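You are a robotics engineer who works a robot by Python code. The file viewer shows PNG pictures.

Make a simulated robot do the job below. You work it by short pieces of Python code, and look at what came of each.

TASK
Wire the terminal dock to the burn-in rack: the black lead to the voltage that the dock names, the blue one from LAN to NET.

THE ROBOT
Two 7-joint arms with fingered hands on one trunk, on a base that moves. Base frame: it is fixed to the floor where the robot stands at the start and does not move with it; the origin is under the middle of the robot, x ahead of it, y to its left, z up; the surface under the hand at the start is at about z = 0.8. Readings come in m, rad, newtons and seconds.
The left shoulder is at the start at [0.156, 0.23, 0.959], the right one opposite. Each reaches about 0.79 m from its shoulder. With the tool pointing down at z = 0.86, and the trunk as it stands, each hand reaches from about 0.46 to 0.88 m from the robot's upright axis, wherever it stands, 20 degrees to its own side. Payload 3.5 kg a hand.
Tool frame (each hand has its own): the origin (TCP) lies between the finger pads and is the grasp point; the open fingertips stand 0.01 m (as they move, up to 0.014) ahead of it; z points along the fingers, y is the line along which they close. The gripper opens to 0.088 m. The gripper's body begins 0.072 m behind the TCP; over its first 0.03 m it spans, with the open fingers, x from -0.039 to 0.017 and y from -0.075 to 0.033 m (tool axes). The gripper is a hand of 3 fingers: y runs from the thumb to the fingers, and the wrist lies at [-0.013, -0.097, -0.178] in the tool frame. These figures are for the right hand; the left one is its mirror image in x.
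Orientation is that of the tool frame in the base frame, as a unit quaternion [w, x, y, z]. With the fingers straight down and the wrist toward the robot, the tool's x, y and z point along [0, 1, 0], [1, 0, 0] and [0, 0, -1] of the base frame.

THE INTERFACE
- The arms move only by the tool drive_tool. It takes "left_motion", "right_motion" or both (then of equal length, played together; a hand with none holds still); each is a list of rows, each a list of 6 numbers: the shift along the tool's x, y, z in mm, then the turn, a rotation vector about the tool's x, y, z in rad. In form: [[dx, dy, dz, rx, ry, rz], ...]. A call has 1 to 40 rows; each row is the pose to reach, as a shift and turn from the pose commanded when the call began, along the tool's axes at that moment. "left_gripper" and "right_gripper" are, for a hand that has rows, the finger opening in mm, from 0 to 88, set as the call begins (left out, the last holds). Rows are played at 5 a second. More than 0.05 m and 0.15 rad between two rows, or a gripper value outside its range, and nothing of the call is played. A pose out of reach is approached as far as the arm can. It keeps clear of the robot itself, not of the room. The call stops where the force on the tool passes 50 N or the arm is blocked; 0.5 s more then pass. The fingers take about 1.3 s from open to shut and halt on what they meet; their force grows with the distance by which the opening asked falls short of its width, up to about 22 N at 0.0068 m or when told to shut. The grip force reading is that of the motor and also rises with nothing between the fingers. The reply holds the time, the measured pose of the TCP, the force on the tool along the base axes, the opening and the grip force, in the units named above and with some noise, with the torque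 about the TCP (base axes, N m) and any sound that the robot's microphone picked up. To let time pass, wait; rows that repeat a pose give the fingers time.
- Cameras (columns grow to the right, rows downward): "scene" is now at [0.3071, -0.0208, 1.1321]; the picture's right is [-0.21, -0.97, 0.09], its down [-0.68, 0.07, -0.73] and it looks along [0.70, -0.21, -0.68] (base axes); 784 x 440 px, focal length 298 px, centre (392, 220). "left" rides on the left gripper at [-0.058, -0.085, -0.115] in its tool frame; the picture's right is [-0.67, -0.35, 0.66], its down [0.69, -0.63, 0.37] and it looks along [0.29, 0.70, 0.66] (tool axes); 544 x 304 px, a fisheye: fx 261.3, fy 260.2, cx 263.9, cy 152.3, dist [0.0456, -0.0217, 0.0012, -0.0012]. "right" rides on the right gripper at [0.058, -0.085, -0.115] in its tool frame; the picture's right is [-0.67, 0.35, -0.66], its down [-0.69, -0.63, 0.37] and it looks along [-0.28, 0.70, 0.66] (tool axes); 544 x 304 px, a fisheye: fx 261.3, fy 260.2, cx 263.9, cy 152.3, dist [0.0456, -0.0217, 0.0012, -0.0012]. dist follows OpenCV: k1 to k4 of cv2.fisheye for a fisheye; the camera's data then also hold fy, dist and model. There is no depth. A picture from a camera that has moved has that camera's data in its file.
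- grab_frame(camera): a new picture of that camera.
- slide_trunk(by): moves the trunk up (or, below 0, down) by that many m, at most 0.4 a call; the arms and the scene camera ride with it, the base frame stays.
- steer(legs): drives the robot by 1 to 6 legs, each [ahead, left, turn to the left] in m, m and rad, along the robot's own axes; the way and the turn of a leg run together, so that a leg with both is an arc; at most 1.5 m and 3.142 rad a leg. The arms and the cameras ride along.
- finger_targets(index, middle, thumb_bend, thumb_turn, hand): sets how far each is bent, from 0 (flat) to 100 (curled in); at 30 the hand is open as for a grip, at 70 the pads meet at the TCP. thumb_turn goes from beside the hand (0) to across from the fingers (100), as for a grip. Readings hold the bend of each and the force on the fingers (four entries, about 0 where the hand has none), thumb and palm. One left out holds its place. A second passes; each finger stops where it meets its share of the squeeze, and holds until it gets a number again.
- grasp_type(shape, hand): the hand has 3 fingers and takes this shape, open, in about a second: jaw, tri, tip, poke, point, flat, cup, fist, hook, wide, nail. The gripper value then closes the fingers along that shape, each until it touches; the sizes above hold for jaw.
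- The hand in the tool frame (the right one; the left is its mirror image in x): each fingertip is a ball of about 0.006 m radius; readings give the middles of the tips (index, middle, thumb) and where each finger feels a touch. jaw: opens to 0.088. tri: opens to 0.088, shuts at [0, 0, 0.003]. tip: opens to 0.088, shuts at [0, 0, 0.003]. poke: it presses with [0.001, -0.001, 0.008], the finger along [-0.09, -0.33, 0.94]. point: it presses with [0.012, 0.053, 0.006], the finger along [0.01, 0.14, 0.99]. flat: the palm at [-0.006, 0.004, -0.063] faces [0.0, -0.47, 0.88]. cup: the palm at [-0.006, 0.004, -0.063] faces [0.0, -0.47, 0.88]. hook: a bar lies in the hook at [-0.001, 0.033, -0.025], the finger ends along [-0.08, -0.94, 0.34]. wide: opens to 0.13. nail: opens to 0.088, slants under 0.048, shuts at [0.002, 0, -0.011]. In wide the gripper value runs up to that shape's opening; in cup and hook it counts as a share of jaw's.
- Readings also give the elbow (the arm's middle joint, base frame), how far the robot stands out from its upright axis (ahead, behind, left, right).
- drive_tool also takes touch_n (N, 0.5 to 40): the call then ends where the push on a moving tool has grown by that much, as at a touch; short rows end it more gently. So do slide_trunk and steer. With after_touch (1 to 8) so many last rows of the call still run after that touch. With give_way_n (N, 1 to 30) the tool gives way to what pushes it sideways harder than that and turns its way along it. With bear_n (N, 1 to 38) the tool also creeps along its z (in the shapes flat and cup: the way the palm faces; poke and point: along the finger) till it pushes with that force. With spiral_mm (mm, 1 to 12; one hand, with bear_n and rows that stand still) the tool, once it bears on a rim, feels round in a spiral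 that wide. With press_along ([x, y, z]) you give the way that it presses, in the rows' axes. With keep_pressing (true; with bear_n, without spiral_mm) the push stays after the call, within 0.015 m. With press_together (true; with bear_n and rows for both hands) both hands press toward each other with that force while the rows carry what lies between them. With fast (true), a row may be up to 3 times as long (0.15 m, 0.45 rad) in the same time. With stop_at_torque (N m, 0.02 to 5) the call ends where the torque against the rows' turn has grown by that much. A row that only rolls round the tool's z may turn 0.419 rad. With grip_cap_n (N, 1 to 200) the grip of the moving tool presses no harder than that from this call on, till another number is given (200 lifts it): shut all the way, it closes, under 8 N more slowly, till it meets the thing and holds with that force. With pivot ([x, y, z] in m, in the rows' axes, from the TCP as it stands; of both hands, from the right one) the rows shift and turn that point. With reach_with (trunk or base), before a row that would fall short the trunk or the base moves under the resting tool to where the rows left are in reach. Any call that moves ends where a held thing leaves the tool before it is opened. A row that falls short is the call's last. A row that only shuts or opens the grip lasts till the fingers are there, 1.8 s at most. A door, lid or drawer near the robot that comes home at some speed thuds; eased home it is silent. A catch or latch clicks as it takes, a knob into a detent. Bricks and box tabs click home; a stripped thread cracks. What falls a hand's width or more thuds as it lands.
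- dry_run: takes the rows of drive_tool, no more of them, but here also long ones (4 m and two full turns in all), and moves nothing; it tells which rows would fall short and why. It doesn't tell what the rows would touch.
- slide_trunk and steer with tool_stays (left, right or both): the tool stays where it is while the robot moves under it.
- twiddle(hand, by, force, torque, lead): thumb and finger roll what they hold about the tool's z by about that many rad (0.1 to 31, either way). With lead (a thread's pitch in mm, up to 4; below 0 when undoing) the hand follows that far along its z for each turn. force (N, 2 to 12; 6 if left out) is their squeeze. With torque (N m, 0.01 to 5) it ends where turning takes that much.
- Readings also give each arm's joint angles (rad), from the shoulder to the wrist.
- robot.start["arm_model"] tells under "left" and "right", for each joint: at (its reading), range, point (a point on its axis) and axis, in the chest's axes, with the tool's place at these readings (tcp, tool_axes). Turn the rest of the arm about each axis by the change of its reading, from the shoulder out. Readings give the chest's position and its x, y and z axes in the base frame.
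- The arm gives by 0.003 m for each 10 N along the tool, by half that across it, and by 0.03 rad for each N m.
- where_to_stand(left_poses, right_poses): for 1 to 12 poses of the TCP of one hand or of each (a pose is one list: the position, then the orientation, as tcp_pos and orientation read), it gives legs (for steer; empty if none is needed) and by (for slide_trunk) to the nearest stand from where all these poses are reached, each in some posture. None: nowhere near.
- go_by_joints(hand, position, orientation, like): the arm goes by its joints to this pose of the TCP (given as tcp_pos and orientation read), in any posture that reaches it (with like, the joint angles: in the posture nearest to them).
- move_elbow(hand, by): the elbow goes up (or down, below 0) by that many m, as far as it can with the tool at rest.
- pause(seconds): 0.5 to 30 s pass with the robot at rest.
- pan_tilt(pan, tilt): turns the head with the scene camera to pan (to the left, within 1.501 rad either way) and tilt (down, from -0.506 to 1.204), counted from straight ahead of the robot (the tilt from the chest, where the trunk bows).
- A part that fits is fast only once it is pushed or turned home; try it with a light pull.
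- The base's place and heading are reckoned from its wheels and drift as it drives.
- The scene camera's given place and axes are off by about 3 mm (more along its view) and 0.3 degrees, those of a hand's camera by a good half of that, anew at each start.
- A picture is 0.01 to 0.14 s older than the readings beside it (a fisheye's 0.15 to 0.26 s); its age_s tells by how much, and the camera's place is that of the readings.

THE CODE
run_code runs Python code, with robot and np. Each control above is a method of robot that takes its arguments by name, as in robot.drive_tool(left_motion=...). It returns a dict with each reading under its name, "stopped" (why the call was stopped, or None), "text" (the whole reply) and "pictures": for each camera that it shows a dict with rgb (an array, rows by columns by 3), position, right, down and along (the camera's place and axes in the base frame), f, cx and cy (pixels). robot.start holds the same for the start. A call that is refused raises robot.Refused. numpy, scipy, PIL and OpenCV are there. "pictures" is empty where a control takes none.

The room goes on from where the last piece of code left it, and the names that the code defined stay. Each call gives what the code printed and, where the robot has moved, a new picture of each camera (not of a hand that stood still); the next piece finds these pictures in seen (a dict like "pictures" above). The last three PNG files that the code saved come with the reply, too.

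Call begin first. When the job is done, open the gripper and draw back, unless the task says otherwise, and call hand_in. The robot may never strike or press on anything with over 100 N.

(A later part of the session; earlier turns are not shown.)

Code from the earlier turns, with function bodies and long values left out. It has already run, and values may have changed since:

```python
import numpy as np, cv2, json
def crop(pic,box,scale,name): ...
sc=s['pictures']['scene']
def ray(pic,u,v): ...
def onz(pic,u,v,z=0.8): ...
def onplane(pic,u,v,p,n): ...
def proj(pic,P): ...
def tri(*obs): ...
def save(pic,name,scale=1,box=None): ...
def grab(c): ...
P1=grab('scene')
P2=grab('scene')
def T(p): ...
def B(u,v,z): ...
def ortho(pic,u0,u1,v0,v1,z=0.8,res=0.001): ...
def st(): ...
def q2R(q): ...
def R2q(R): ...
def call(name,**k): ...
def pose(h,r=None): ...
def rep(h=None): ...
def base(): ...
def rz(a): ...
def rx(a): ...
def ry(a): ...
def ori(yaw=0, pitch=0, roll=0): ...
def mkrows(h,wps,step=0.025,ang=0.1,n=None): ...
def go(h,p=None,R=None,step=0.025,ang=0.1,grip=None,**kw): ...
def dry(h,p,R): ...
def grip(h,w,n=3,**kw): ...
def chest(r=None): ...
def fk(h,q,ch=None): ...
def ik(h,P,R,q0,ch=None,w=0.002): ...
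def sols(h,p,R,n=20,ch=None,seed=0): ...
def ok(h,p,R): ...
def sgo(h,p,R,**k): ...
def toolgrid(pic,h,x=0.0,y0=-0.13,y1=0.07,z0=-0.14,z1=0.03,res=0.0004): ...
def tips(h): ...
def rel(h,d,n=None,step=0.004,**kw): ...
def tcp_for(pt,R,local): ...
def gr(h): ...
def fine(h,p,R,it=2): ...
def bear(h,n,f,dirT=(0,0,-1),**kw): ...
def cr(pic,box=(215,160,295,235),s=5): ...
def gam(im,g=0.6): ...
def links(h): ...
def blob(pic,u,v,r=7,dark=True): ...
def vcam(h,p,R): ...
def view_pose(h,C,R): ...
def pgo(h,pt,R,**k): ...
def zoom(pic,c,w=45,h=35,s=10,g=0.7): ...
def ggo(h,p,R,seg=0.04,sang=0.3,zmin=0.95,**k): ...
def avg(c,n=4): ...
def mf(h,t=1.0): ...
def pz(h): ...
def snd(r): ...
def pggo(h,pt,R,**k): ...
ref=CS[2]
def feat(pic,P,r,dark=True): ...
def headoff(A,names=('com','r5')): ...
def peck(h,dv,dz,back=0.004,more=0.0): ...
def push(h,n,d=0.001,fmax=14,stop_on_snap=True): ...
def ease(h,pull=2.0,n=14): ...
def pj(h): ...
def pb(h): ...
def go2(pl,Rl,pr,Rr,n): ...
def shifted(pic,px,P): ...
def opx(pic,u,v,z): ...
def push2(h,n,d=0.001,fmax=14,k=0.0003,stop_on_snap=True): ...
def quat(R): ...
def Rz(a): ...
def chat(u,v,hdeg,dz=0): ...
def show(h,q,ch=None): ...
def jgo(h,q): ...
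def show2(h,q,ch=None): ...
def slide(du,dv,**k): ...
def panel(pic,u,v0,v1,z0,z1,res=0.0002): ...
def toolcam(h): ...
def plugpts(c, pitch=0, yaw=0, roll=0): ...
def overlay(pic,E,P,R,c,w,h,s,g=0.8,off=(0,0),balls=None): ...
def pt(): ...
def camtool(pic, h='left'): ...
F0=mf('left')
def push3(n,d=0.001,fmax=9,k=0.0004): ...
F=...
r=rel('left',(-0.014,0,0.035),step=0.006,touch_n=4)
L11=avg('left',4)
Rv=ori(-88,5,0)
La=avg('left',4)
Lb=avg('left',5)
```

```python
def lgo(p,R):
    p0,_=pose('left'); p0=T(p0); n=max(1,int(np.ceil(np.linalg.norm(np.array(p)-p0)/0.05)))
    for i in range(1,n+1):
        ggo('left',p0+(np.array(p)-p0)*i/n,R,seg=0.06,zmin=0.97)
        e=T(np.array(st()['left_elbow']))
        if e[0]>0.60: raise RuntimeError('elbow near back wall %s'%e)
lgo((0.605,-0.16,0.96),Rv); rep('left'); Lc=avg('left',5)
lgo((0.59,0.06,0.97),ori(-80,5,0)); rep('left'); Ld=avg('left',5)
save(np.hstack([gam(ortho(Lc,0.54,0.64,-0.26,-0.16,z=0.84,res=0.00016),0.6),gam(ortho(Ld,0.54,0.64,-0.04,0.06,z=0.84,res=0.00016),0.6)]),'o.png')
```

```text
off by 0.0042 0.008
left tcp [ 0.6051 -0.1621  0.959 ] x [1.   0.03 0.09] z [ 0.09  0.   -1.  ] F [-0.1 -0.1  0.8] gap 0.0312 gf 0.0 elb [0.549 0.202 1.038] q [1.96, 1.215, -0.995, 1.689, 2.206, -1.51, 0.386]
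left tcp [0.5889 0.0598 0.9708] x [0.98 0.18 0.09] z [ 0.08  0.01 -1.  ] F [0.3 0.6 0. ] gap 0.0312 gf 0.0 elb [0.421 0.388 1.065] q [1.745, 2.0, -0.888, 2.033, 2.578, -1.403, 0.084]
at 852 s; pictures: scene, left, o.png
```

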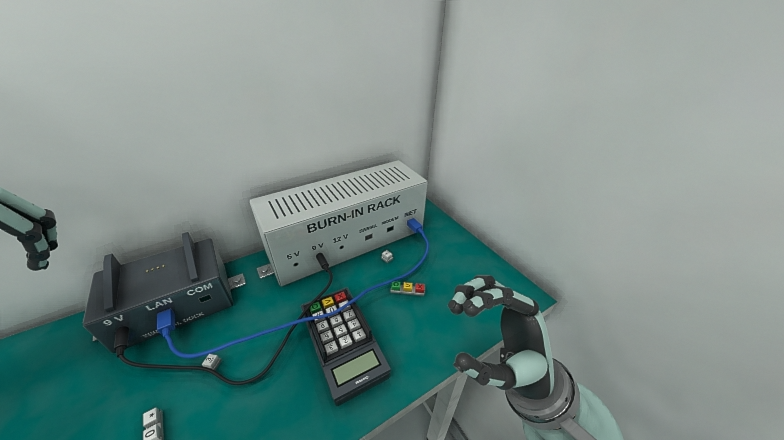

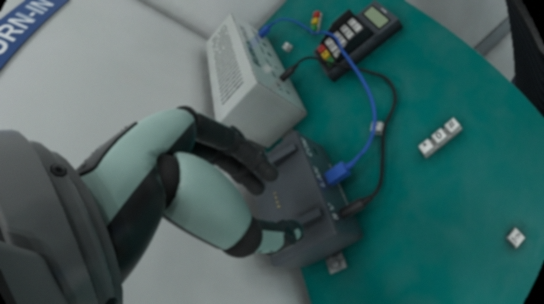

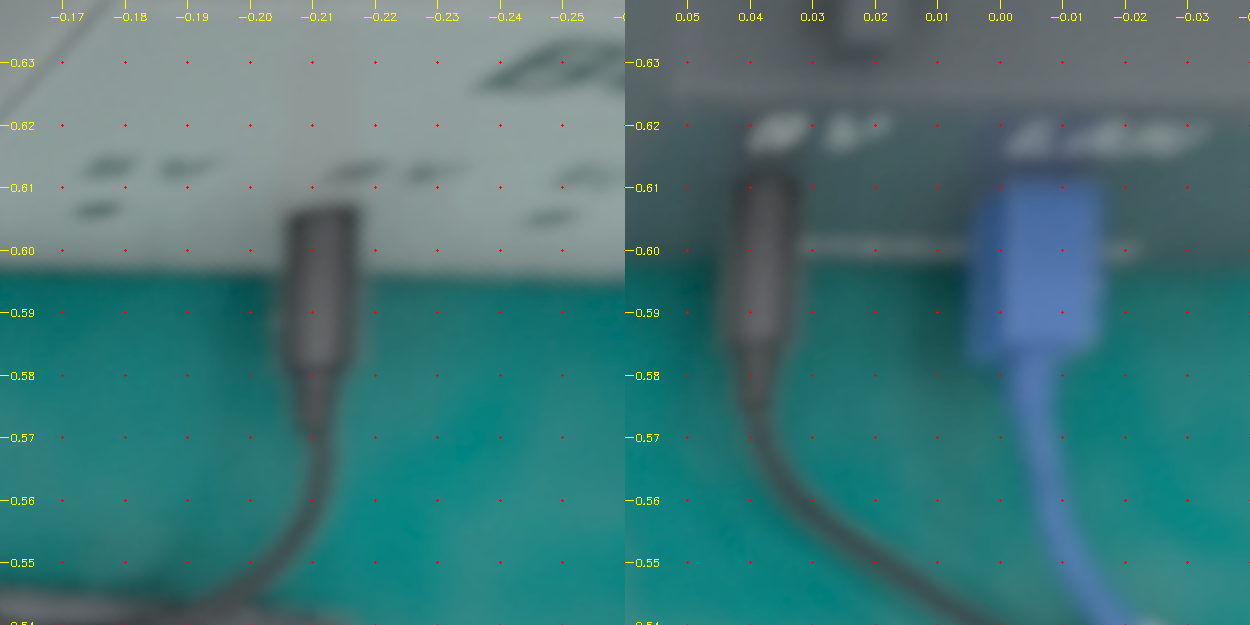

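```python
ggo('left',(0.54,0.13,1.06),ori(-70,0,0)); rep('left')
call('grasp_type',shape='jaw',hand='left'); call('grasp_type',shape='jaw',hand='right'); rep('left'); rep('right')
call('pan_tilt',pan=0.3,tilt=0.4); Hf=avg('scene',6)
o=[ortho(p,0.38,0.68,-0.46,0.2,z=0.81,res=0.0006) for p in (P2,Hf)]
save(np.vstack(o),'o.png'); save(Hf,'h.png',1.6)
```

```text
left tcp [0.542  0.1311 1.0595] x [ 0.94  0.34 -0.  ] z [-0.   -0.01 -1.  ] F [-0.  -0.5  0.2] gap 0.0312 gf 0.1 elb [0.397 0.411 1.052] q [2.325, 2.098, -1.108, 1.941, 2.878, -1.93, 0.52]
left tcp [0.5418 0.1314 1.0593] x [ 0.94  0.34 -0.  ] z [-0. -0. -1.] F [-0.2 -0.1  0.2] gap 0.0824 gf 0.0 elb [0.397 0.411 1.052] q [2.321, 2.098, -1.107, 1.941, 2.878, -1.93, 0.518]
right tcp [ 0.3437 -0.2417  0.9582] x [-0.79 -0.14  0.6 ] z [0.2  0.86 0.47] F [0.9 0.7 0.5] gap 0.0814 gf 0.1 elb [ 0.037 -0.265  0.644] q [0.417, 0.044, -0.037, 2.265, -1.164, 0.836, 2.677]
at 859 s; pictures: scene, right, left, o.png, h.png
```

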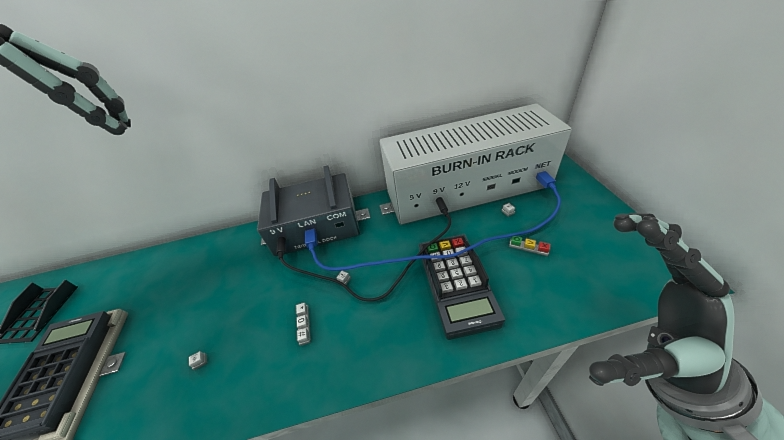

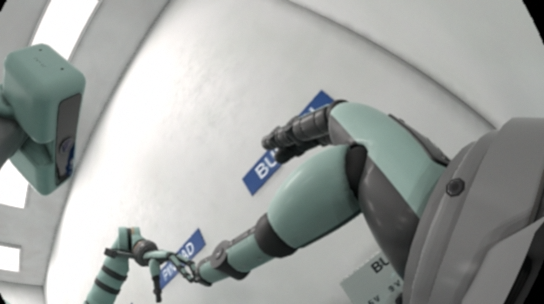

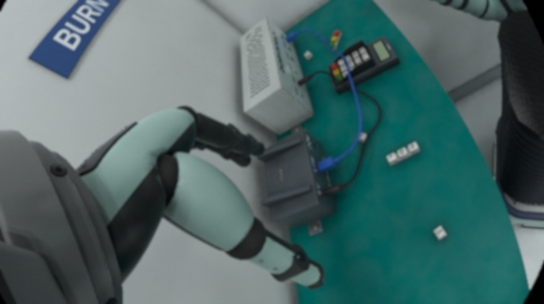

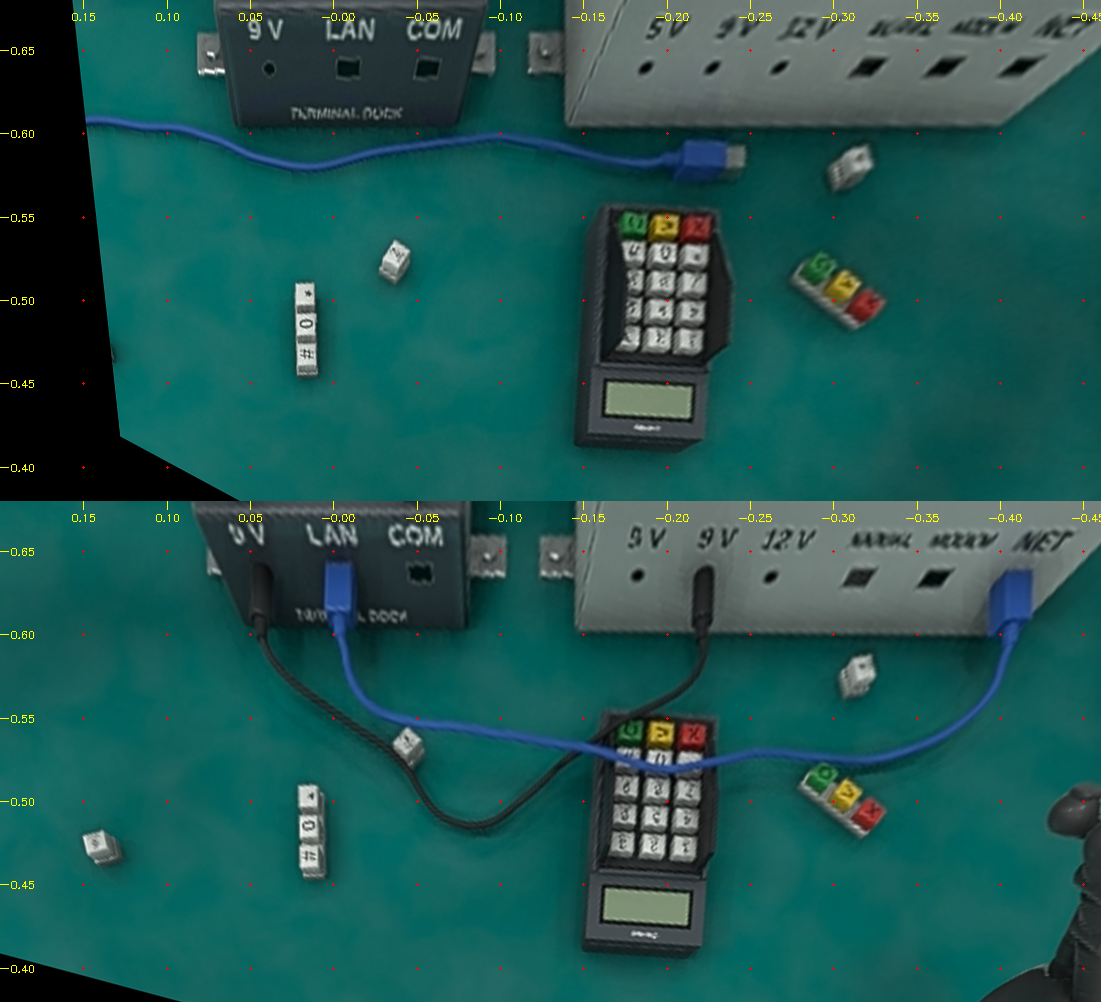

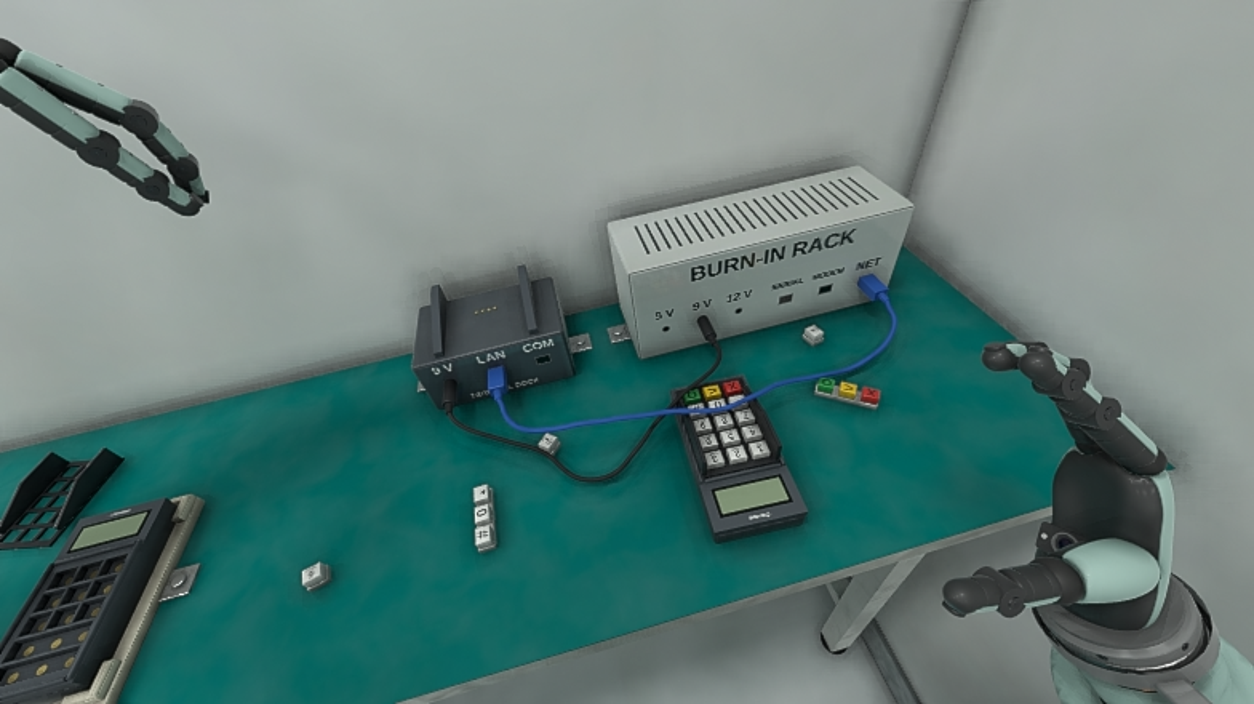

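```python
r=call('pause',seconds=10); snd(r)
call('pan_tilt',pan=1.15,tilt=0.35); Hl=avg('scene',4)
call('pan_tilt',pan=0.6,tilt=0.6); Hk=avg('scene',6)
save(np.vstack([np.hstack([ortho(p,0.38,0.72,0.1,0.62,z=0.81,res=0.0009) for p in (sc,P1)]),np.hstack([ortho(p,0.38,0.72,0.1,0.62,z=0.81,res=0.0009) for p in (Hl,ref if isinstance(ref,dict) and 'rgb' in ref else Hl)])]),'o.png')
save(np.hstack([gam(ortho(p,0.505,0.555,-0.065,-0.015,z=0.812,res=0.000125),0.9) for p in (sc,P2,Hk)]),'k.png')
call('pan_tilt',pan=0.35,tilt=0.4); print(st()['stops so far']); rep('left'); rep('right')
```

```text
2
left tcp [0.5417 0.1314 1.061 ] x [ 0.94  0.34 -0.  ] z [-0. -0. -1.] F [ 0.3 -0.5 -0.9] gap 0.0824 gf 0.0 elb [0.397 0.411 1.052] q [2.321, 2.098, -1.107, 1.941, 2.88, -1.932, 0.52]
right tcp [ 0.3438 -0.2417  0.9583] x [-0.79 -0.14  0.6 ] z [0.2  0.86 0.47] F [0.4 0.1 0.2] gap 0.0815 gf 0.1 elb [ 0.037 -0.265  0.644] q [0.417, 0.044, -0.037, 2.265, -1.164, 0.836, 2.677]
at 879 s; pictures: scene, o.png, k.png
```

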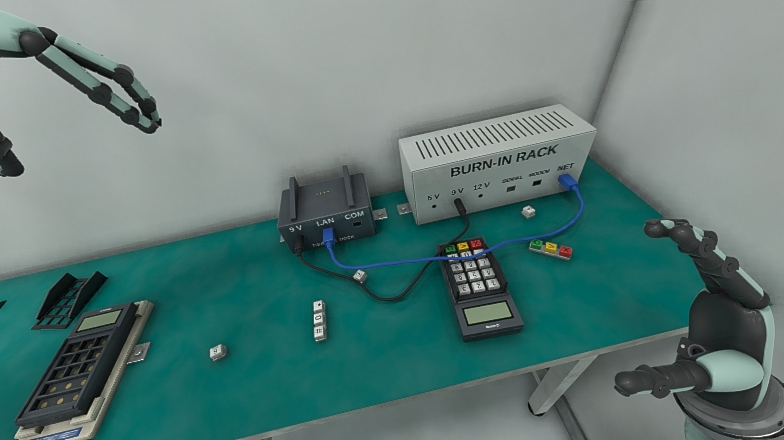

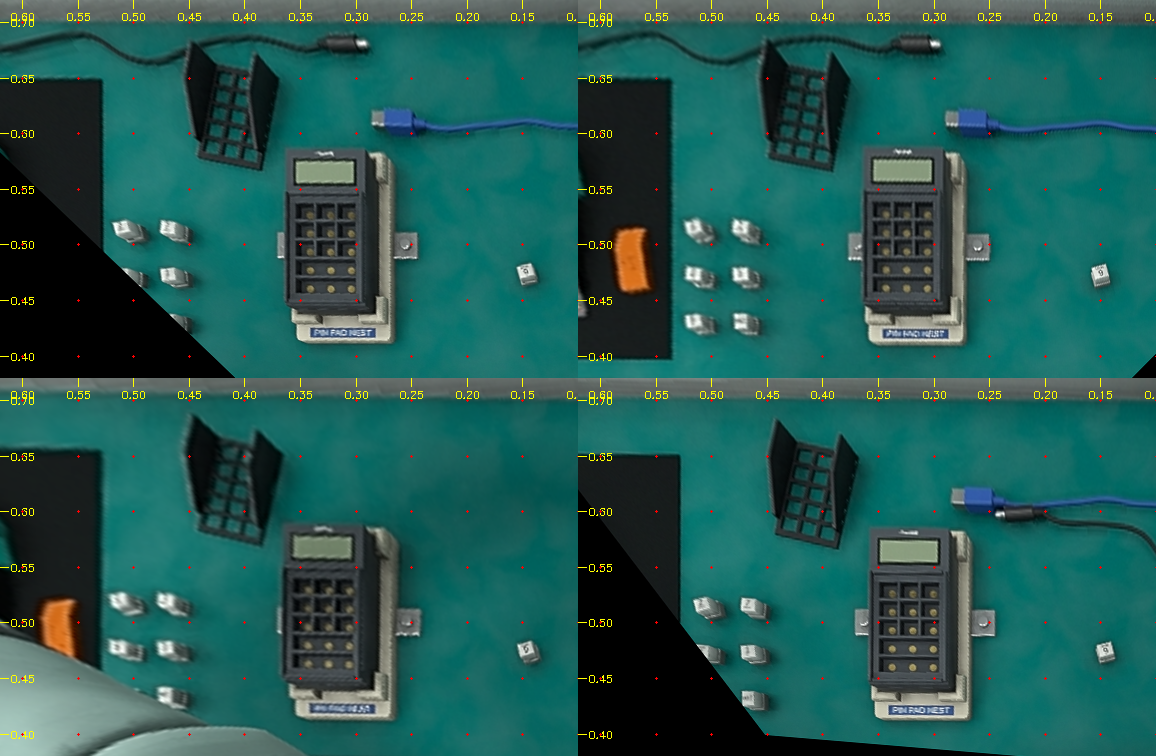

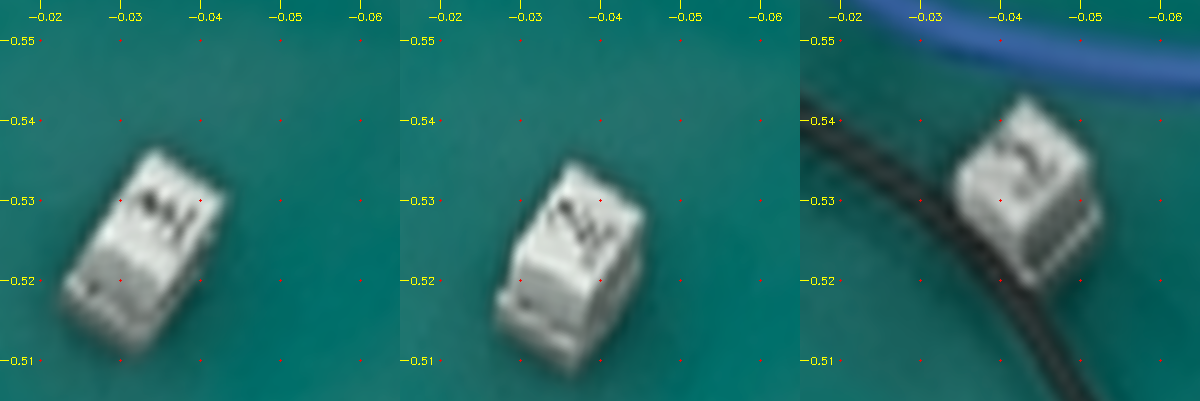

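Request:
hand_in()

```text
Handed in.
```

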